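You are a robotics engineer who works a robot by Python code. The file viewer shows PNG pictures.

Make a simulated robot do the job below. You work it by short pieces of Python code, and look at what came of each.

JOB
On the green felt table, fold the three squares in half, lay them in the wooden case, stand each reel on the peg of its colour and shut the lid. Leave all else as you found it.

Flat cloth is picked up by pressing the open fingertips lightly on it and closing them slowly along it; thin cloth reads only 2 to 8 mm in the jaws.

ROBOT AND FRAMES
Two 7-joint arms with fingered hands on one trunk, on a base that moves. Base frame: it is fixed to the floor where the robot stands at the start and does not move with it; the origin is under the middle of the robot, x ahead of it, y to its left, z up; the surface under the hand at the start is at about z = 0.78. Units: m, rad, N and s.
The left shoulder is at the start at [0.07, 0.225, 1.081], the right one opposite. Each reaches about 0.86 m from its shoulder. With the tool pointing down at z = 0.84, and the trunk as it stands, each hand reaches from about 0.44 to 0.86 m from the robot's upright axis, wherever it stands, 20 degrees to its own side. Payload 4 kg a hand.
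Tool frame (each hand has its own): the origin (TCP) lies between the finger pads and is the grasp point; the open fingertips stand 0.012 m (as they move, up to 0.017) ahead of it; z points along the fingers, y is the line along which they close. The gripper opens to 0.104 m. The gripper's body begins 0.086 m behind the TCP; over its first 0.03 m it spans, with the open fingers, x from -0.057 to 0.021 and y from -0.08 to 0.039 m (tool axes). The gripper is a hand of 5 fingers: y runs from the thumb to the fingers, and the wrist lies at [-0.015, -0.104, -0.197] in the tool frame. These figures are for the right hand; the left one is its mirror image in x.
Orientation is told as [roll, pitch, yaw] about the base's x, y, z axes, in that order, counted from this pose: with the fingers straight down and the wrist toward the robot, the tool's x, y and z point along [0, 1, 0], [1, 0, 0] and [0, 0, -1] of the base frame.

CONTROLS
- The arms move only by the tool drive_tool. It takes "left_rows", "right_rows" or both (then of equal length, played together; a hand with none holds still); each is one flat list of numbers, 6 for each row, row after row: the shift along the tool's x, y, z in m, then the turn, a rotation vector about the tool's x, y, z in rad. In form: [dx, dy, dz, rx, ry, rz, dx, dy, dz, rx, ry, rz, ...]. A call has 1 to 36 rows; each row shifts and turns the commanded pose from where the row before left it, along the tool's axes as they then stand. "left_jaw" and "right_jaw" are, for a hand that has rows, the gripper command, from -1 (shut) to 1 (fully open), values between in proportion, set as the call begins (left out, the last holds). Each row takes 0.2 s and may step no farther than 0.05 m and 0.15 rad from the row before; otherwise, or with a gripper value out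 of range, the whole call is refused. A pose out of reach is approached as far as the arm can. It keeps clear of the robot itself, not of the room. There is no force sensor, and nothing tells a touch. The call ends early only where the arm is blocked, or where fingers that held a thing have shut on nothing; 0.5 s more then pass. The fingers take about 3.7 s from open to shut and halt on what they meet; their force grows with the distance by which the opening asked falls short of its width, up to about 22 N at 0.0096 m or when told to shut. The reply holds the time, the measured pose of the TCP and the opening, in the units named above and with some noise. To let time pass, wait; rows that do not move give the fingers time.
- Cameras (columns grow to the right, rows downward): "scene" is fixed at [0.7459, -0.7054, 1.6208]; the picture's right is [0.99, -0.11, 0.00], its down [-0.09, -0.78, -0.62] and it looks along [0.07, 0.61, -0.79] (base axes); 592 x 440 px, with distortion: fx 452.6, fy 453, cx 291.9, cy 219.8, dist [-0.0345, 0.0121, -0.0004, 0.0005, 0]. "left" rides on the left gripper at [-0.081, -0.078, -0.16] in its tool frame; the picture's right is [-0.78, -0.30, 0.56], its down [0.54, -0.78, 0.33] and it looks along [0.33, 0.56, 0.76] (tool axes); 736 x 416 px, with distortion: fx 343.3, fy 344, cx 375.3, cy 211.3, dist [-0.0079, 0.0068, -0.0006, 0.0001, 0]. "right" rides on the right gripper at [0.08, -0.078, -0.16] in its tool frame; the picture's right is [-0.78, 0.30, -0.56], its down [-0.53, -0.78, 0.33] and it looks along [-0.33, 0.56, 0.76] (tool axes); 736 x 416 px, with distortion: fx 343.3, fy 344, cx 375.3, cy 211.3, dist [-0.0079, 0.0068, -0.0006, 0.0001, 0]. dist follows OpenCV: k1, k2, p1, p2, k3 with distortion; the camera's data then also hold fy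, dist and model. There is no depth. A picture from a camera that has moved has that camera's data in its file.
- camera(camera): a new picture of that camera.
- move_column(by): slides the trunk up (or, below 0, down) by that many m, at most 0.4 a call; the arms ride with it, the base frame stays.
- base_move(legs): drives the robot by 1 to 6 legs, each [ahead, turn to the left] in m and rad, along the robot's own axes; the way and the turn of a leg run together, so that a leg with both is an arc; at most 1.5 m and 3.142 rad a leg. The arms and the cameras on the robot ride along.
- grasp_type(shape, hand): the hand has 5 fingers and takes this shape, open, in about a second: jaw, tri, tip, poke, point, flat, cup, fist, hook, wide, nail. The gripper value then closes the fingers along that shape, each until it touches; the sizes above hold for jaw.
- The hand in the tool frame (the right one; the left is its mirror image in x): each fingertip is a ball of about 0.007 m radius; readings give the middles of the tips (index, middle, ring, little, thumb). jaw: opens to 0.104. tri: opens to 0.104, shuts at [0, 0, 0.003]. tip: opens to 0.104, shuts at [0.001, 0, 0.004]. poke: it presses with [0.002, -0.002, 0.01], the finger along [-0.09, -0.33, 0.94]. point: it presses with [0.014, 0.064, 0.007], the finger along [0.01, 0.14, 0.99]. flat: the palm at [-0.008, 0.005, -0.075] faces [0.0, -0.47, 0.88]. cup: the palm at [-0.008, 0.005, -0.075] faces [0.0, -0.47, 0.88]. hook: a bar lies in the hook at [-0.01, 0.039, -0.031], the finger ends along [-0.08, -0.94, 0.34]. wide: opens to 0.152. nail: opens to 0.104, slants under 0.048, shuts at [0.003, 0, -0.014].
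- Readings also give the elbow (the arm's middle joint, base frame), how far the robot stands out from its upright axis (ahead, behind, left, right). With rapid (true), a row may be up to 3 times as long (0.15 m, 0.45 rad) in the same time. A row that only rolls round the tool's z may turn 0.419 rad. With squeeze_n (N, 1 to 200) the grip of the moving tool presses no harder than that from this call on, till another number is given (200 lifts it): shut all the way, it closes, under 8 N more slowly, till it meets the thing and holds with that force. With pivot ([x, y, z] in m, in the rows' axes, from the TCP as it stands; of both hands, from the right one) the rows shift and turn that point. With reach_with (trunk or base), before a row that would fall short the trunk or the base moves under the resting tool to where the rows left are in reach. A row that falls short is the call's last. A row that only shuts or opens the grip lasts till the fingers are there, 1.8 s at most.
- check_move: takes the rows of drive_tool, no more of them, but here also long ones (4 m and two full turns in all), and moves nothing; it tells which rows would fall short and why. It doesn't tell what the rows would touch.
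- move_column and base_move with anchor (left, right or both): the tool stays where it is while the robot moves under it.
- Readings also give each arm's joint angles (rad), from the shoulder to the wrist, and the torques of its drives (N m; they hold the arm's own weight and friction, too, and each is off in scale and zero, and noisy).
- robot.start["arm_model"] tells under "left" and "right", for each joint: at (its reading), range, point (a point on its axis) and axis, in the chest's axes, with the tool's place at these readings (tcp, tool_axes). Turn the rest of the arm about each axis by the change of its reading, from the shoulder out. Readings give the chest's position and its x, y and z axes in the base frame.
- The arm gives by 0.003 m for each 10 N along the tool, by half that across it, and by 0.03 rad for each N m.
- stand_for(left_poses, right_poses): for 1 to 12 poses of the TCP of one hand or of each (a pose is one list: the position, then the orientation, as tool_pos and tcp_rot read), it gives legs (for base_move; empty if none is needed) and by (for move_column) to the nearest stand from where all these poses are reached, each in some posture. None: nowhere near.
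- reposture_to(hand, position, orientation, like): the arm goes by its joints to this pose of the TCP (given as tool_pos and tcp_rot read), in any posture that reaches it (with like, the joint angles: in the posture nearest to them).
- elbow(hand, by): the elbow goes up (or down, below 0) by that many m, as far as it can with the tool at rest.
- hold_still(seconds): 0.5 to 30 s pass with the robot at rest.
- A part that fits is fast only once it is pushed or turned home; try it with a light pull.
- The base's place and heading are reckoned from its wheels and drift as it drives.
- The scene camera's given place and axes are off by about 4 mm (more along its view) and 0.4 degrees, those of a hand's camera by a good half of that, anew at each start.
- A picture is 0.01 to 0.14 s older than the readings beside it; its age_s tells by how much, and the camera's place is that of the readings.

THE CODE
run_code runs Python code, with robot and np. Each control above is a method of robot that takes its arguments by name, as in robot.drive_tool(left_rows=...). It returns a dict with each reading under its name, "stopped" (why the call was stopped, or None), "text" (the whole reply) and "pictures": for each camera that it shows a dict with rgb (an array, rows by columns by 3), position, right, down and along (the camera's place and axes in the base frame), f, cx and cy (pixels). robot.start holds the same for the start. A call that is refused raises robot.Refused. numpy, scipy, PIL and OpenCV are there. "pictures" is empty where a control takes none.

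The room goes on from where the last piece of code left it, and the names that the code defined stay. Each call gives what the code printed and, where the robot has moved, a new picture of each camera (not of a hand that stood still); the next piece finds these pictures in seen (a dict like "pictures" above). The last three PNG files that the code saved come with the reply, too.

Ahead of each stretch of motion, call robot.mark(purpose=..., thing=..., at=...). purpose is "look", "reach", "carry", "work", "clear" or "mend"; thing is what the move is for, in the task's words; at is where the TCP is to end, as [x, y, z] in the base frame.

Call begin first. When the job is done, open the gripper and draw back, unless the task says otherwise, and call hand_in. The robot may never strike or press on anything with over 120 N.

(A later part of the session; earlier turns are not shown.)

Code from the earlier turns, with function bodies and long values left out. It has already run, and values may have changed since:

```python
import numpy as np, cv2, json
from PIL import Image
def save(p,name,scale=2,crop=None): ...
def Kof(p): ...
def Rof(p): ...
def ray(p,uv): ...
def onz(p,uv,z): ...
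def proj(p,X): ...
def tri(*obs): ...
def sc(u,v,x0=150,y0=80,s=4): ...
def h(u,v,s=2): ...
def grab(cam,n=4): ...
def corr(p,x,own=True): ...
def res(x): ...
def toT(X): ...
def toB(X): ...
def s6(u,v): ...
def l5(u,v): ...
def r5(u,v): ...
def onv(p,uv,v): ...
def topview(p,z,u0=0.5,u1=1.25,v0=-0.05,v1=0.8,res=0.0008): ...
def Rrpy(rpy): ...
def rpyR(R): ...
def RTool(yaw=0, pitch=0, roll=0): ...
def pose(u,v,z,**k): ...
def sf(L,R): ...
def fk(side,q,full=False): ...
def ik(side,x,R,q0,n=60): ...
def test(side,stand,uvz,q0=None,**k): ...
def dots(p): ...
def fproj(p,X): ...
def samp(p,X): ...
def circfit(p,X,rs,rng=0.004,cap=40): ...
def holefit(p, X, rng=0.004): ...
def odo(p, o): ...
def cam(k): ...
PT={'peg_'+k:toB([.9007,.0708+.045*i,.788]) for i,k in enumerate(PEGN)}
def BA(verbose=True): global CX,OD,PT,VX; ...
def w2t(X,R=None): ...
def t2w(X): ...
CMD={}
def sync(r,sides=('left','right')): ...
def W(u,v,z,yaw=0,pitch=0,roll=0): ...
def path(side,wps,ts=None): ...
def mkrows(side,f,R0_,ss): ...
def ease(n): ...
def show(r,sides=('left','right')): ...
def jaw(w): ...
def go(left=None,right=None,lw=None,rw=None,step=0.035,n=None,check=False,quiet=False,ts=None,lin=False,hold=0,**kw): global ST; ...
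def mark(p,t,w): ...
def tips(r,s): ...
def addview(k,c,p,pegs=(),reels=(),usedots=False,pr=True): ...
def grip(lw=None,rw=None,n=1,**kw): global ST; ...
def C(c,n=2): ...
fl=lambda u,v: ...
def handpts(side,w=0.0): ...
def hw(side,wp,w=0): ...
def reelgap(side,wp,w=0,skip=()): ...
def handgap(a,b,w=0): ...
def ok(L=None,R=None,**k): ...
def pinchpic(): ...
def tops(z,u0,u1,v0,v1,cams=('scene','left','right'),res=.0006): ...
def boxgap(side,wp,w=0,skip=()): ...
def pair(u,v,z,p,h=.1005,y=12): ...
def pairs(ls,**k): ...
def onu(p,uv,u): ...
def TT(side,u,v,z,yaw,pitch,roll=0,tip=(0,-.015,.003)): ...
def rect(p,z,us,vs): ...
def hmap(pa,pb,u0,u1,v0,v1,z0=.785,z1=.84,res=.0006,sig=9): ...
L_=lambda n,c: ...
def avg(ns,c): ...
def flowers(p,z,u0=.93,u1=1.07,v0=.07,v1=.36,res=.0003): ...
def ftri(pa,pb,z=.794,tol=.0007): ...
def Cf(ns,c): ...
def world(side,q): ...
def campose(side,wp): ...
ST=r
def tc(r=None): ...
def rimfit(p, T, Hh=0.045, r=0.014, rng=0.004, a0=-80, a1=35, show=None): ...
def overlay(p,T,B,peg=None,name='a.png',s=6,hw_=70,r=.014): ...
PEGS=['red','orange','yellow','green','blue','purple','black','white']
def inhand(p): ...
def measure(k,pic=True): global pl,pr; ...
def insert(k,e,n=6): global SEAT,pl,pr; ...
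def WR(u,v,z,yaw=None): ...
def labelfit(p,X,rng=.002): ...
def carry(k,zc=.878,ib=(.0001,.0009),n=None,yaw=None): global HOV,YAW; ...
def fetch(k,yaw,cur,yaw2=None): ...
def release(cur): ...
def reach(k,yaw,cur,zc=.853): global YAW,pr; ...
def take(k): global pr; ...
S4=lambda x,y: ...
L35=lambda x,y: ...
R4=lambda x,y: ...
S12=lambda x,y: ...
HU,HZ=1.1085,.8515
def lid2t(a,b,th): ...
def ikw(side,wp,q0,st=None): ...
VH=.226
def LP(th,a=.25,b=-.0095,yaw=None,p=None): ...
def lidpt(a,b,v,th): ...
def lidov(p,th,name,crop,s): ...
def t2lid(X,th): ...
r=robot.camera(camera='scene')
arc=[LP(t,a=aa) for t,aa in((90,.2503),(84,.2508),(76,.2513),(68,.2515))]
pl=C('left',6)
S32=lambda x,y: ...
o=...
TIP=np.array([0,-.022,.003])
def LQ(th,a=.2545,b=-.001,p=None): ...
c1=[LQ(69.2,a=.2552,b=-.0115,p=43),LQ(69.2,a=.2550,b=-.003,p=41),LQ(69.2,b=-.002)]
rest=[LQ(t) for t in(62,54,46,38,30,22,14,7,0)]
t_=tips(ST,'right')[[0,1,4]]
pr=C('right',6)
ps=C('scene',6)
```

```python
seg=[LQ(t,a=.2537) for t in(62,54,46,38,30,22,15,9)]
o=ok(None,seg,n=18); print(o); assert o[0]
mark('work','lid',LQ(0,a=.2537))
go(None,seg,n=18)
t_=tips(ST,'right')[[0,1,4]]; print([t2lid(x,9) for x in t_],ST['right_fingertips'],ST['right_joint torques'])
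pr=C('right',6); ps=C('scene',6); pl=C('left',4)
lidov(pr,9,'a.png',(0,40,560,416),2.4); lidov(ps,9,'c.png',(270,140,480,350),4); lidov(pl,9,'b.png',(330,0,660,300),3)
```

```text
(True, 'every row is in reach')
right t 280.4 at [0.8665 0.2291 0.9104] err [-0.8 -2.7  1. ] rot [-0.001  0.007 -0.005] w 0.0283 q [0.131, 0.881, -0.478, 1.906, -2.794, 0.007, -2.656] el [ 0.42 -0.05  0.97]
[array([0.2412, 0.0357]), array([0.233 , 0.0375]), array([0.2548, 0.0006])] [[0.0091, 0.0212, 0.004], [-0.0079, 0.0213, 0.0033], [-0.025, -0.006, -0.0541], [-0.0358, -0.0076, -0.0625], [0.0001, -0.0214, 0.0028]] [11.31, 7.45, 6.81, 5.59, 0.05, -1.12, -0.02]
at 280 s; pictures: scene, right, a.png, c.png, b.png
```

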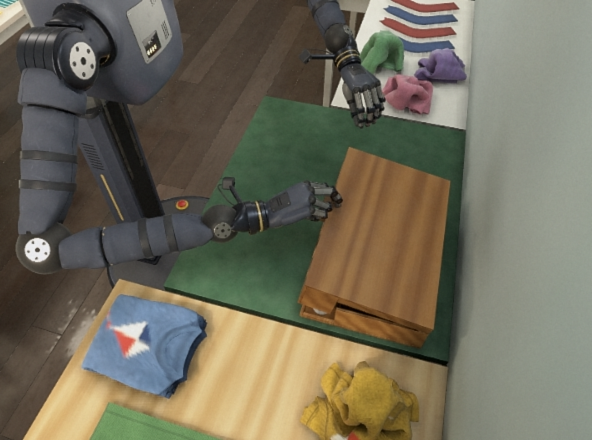

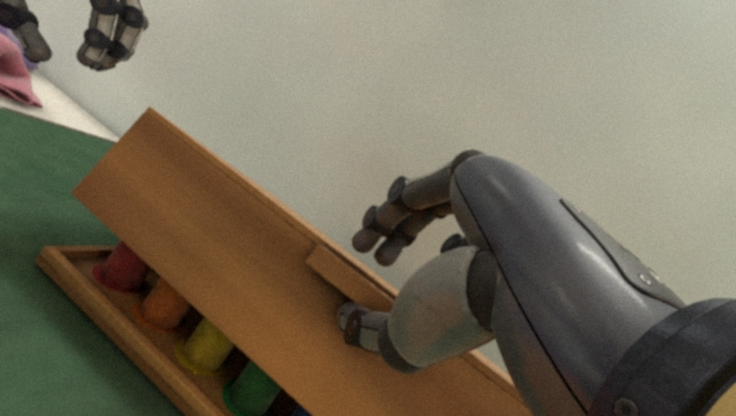

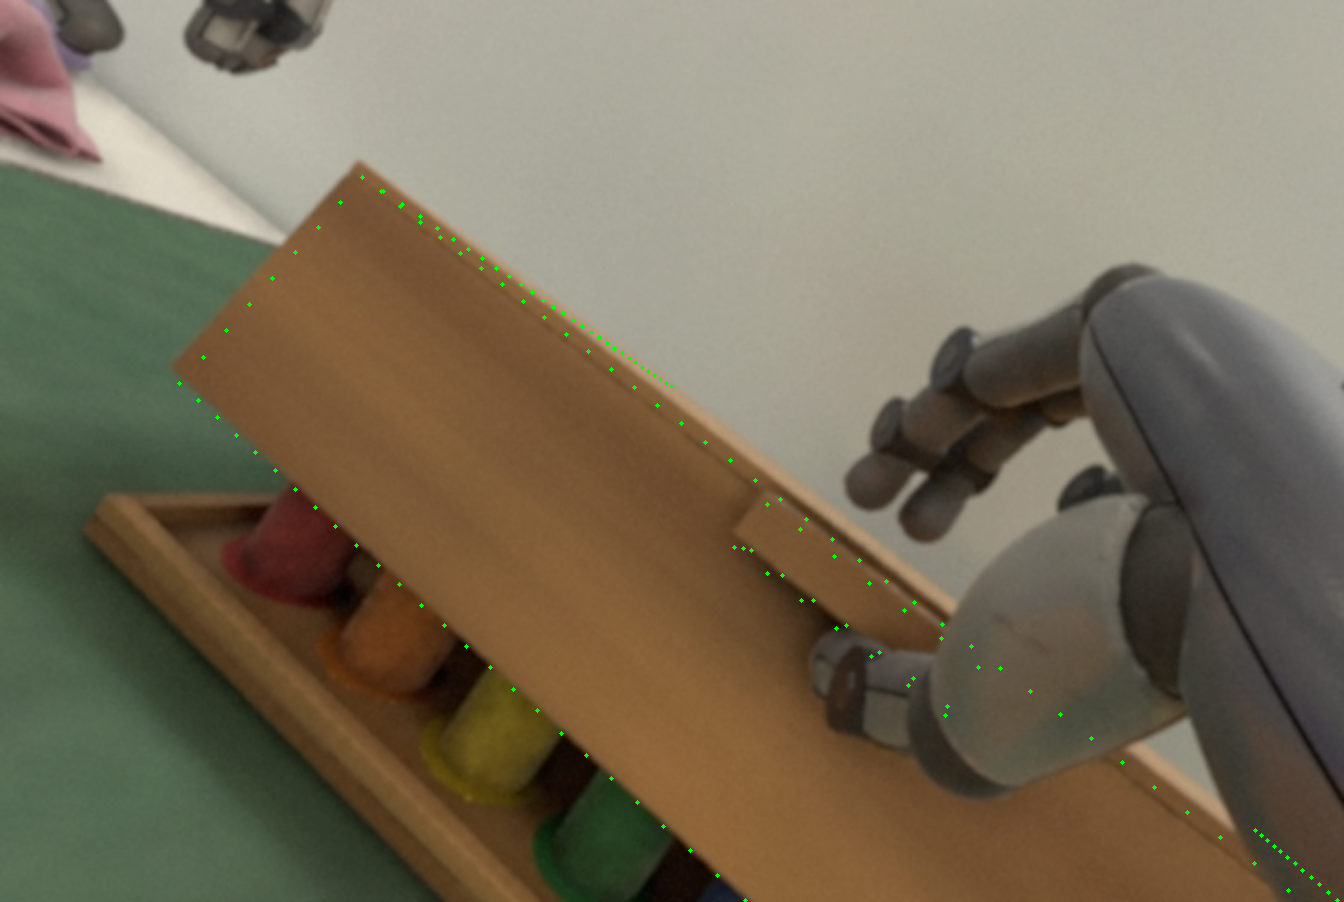

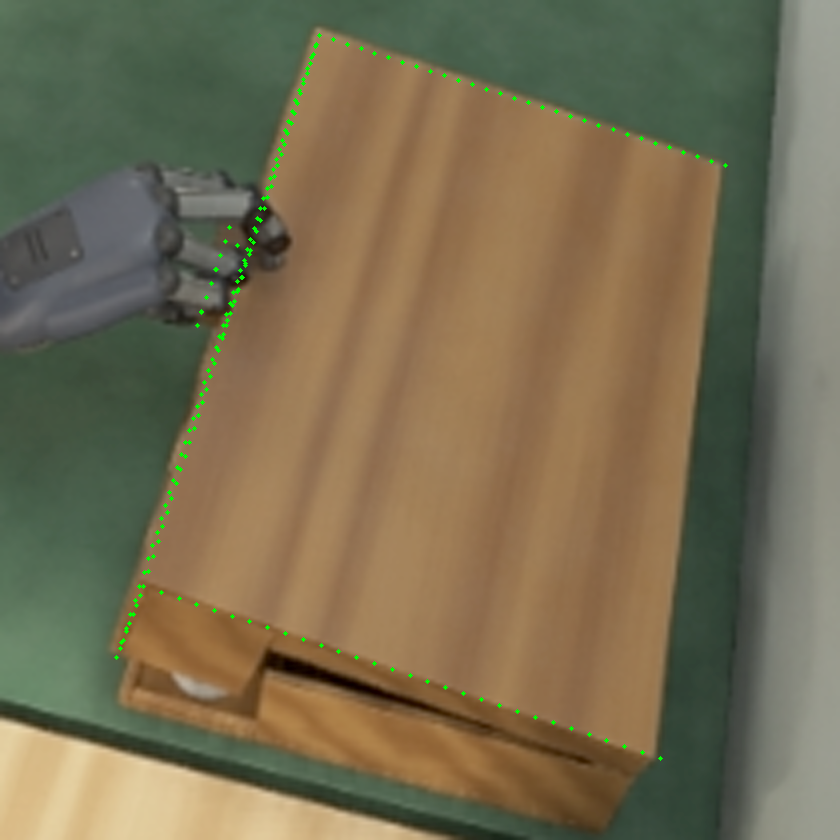

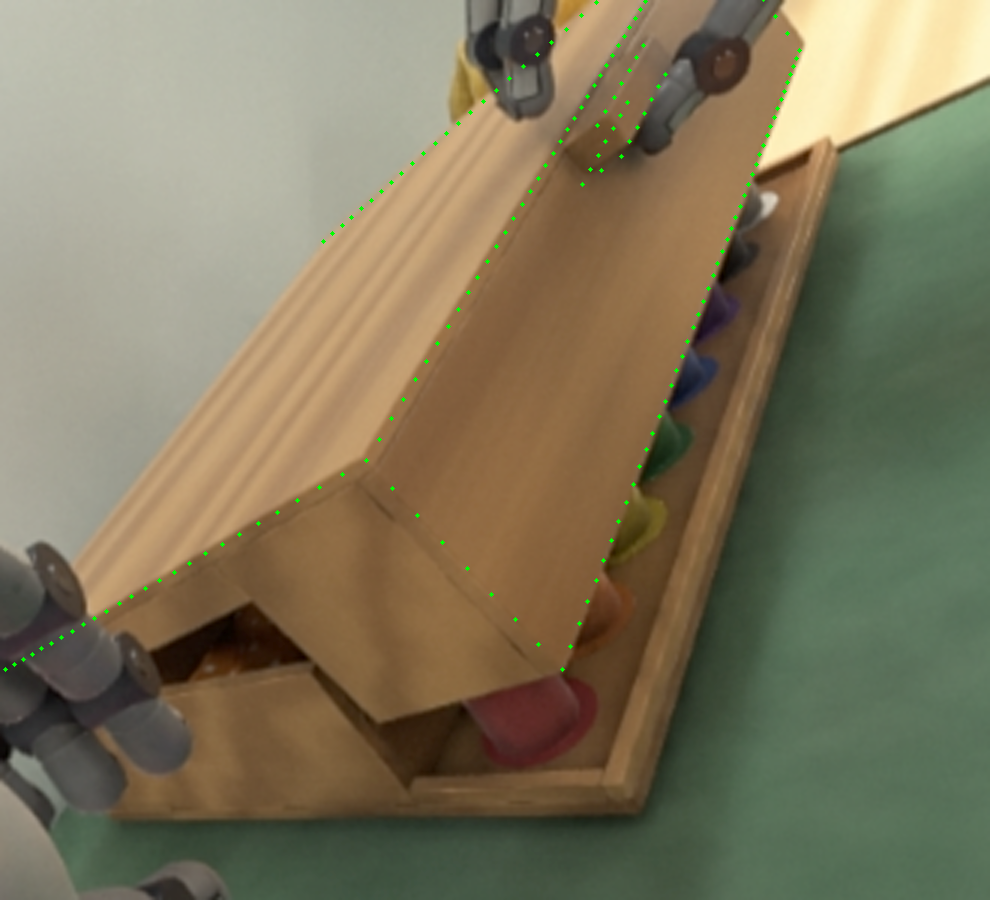

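```python
seg=[LQ(5,a=.2537),LQ(1.5,a=.2537),LQ(0,a=.2540,b=-.0048)]
o=ok(None,seg,n=8); print(o); assert o[0]
mark('work','lid',seg[-1])
go(None,seg,n=8)
t_=tips(ST,'right')[[0,1,4]]; print([t2lid(x,0) for x in t_],ST['right_joint torques'])
pr=C('right',6); ps=C('scene',8); pl=C('left',6)
save(pr,'a.png',2.4,(0,40,560,416)); save(ps,'c.png',4,(270,150,480,360)); save(pl,'b.png',3,(330,0,660,300))
```

```text
(True, 'every row is in reach')
right t 282.3 at [0.8631 0.2293 0.8672] err [-0.4 -2.3  1. ] rot [-0.     0.008 -0.002] w 0.0274 q [0.096, 0.826, -0.51, 1.784, -2.829, -0.15, -2.695] el [ 0.41 -0.04  0.95]
[array([0.2366, 0.0303]), array([0.2281, 0.0308]), array([ 0.2545, -0.0031])] [10.17, 6.76, 6.3, 6.02, 0.1, -1.3, -0.07]
at 282 s; pictures: scene, right, a.png, c.png, b.png
```

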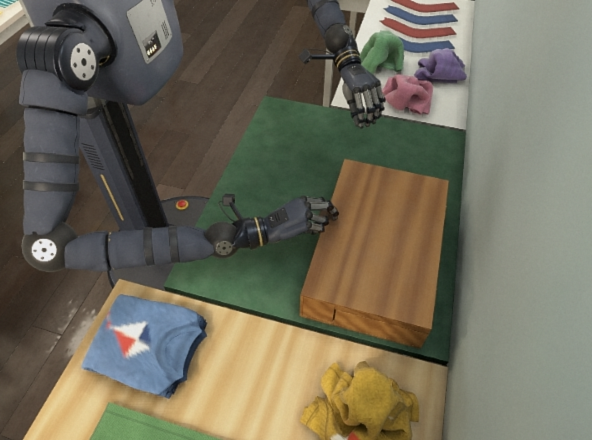

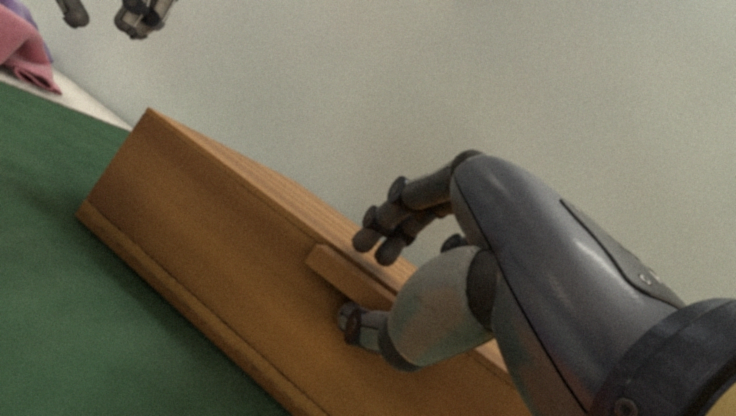

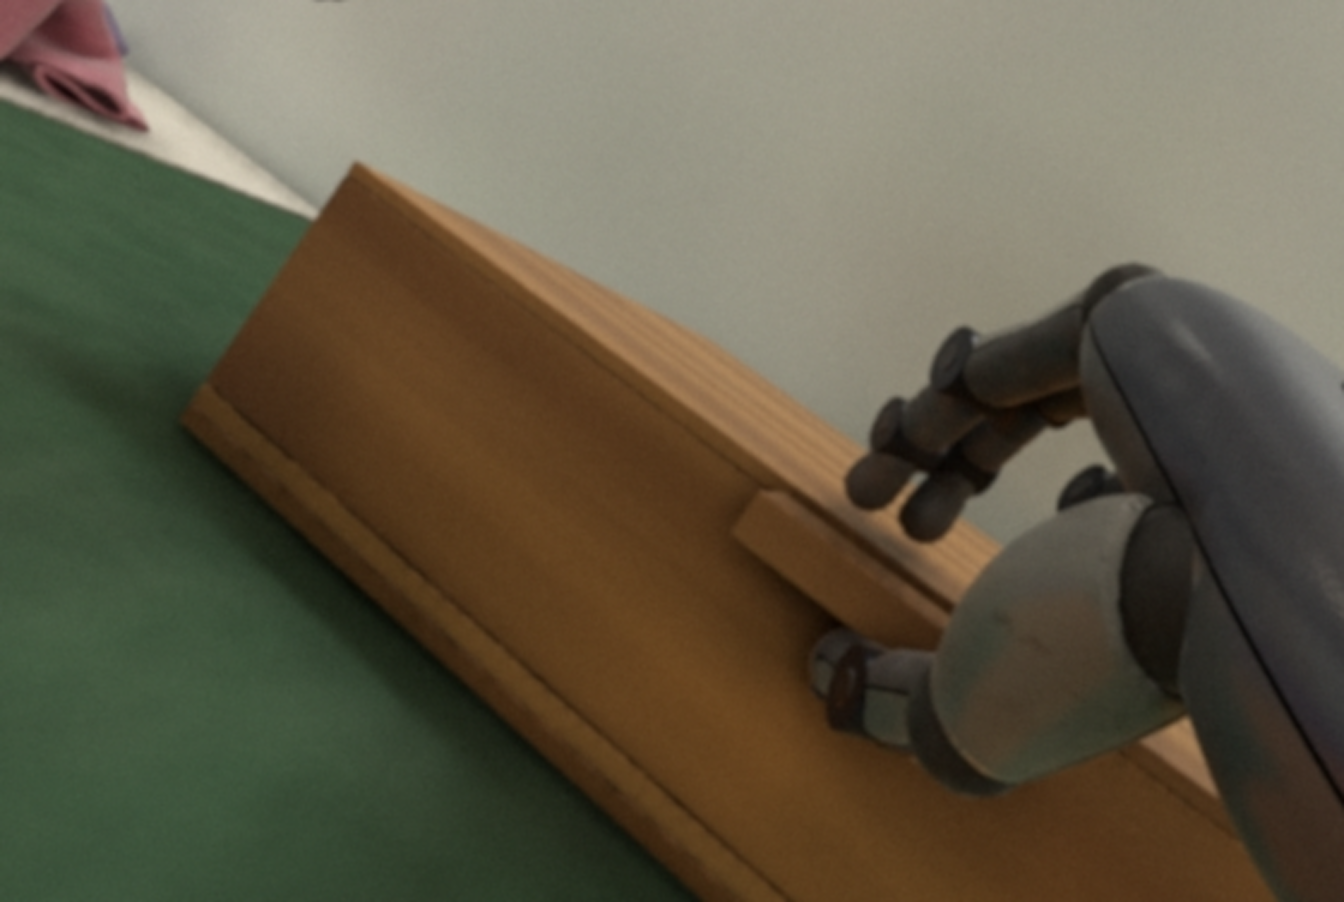

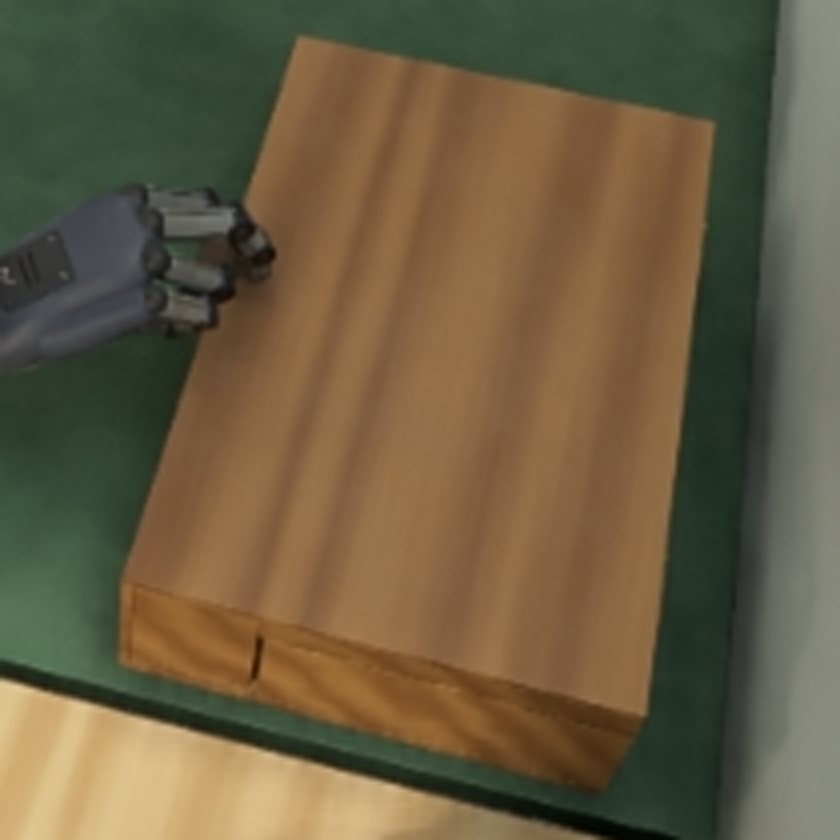

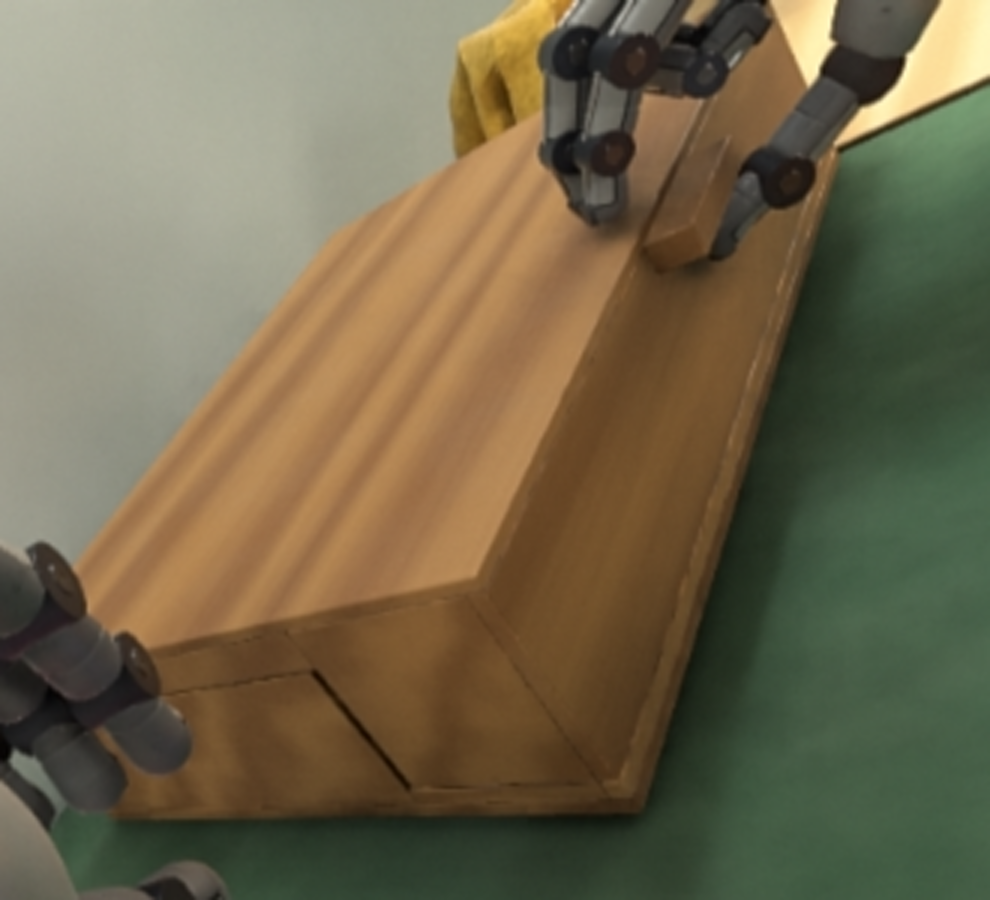

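```python
t0=toT(t2w(CMD['right'][0])); best=None
Ls=[W(.855,.535,.925,-52,30),W(.82,.55,.95,-48,28),W(.79,.56,.97,-45,26)]
for y1,y2,p2 in((33,36,46),(35,40,48),(37,44,50),(33,34,40)):
    Rs=[W(t0[0]-.032,t0[1]-.004,t0[2],32+(y1-32)*.4,54),W(.80,.215,.885,y1,53),W(.775,.20,.95,y2,p2)]
    o=ok(Ls,Rs,n=12); print(y1,y2,p2,o,[handgap(a,b,.1) for a,b in zip(Ls,Rs)])
    if o[0]: best=Rs; break
assert best is not None
mark('clear','lid',best[-1])
go(Ls,best,lw=.104,rw=.104,n=12,squeeze_n=200)
print(ST['left_gripper_width'],ST['right_gripper_width'])
ps=C('scene',8); pl=C('left',4); pr=C('right',4)
Image.fromarray(np.hstack([cv2.resize(L_(0,'scene'),None,fx=1.6,fy=1.6),cv2.resize(ps['rgb'],None,fx=1.6,fy=1.6)])).save('a.png')
save(ps,'c.png',4,(270,150,480,360))
```

```text
33 36 46 (True, 'every row is in reach') [np.float64(0.226), np.float64(0.254), np.float64(0.272)]
left t 285.3 at [0.7903 0.5601 0.9706] err [0.3 0.1 0.6] rot [-0.    -0.002 -0.005] w 0.1017 q [1.737, 1.189, -2.058, 2.253, 0.449, -0.323, 1.066] el [0.52 0.94 1.2 ]
right t 285.3 at [0.7746 0.1972 0.9516] err [-0.4 -2.8  1.6] rot [-0.003  0.006 -0.001] w 0.1019 q [-0.304, 1.222, -0.119, 2.206, -2.691, -0.002, -2.553] el [ 0.36 -0.11  1.07]
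0.1017 0.1019
at 285 s; pictures: scene, right, left, a.png, c.png
```

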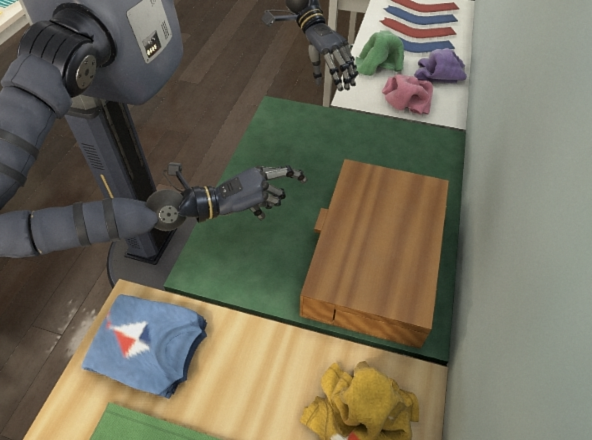

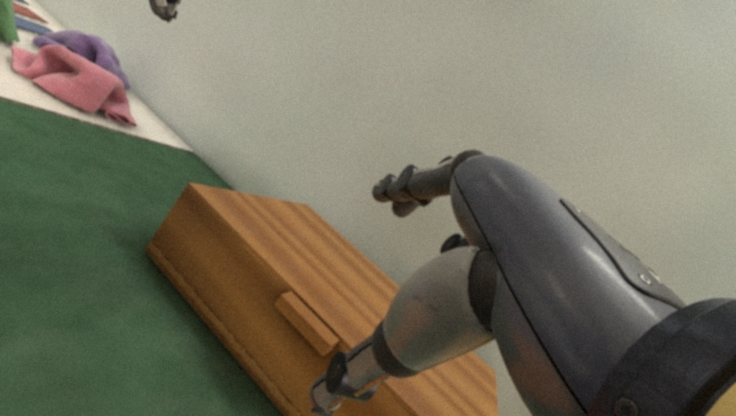

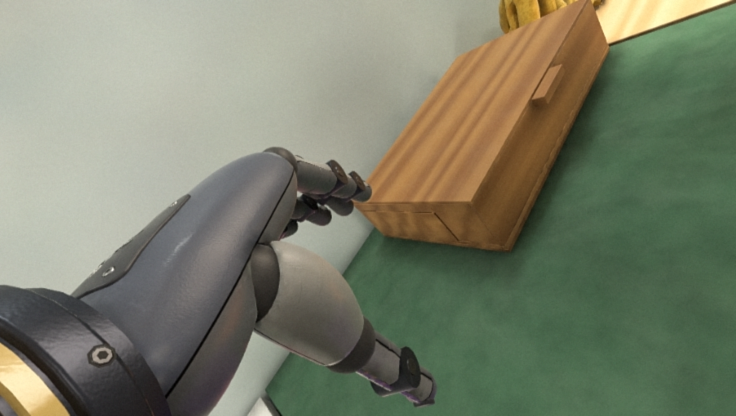

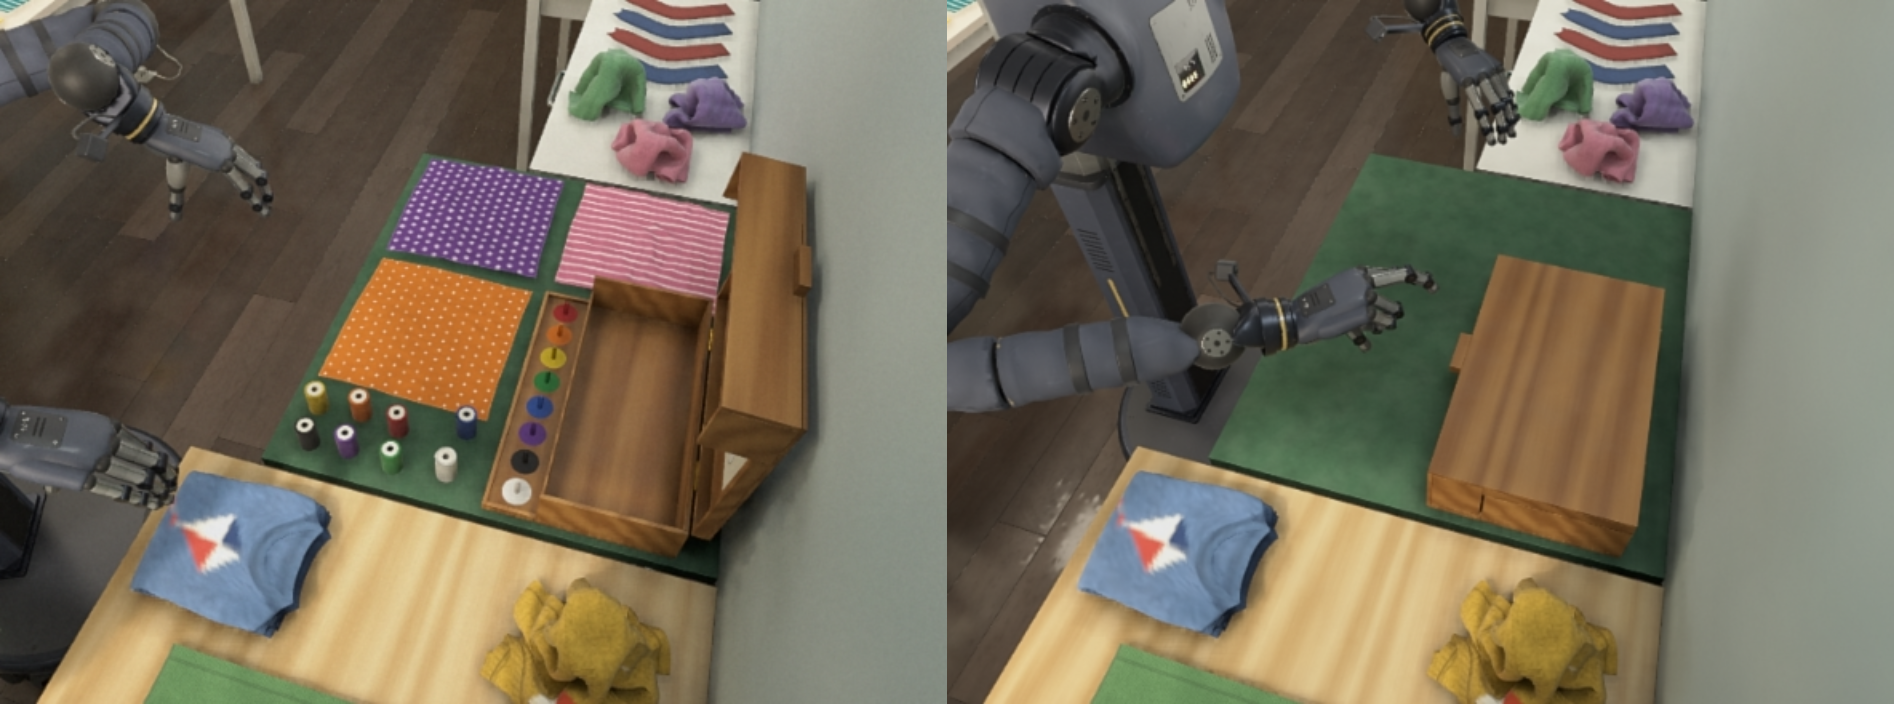

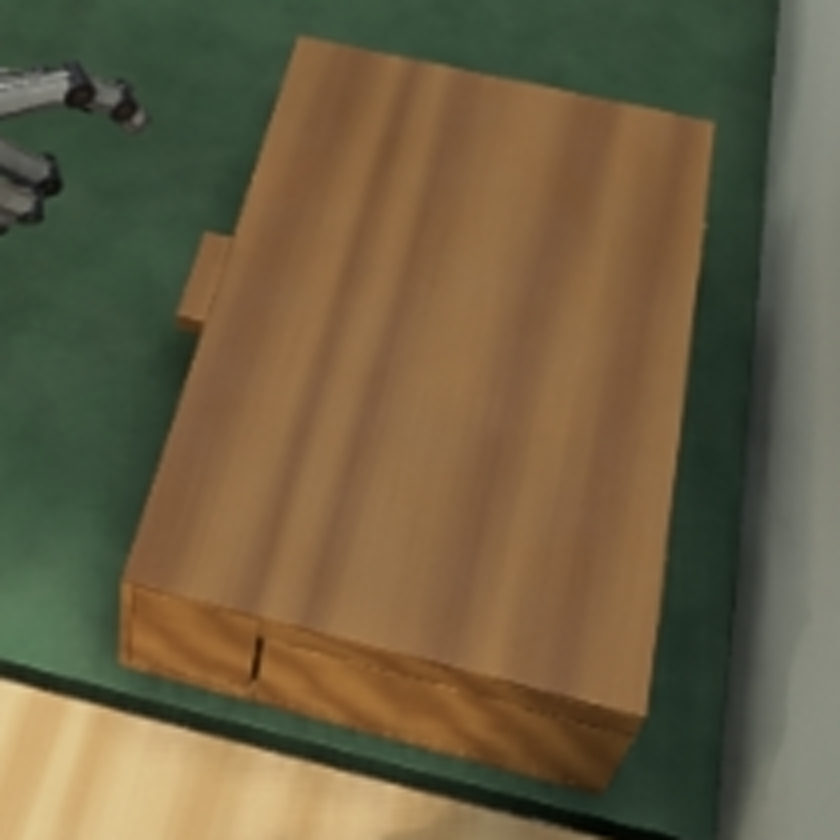

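Request:
hand_in()

```text
Handed in.
```

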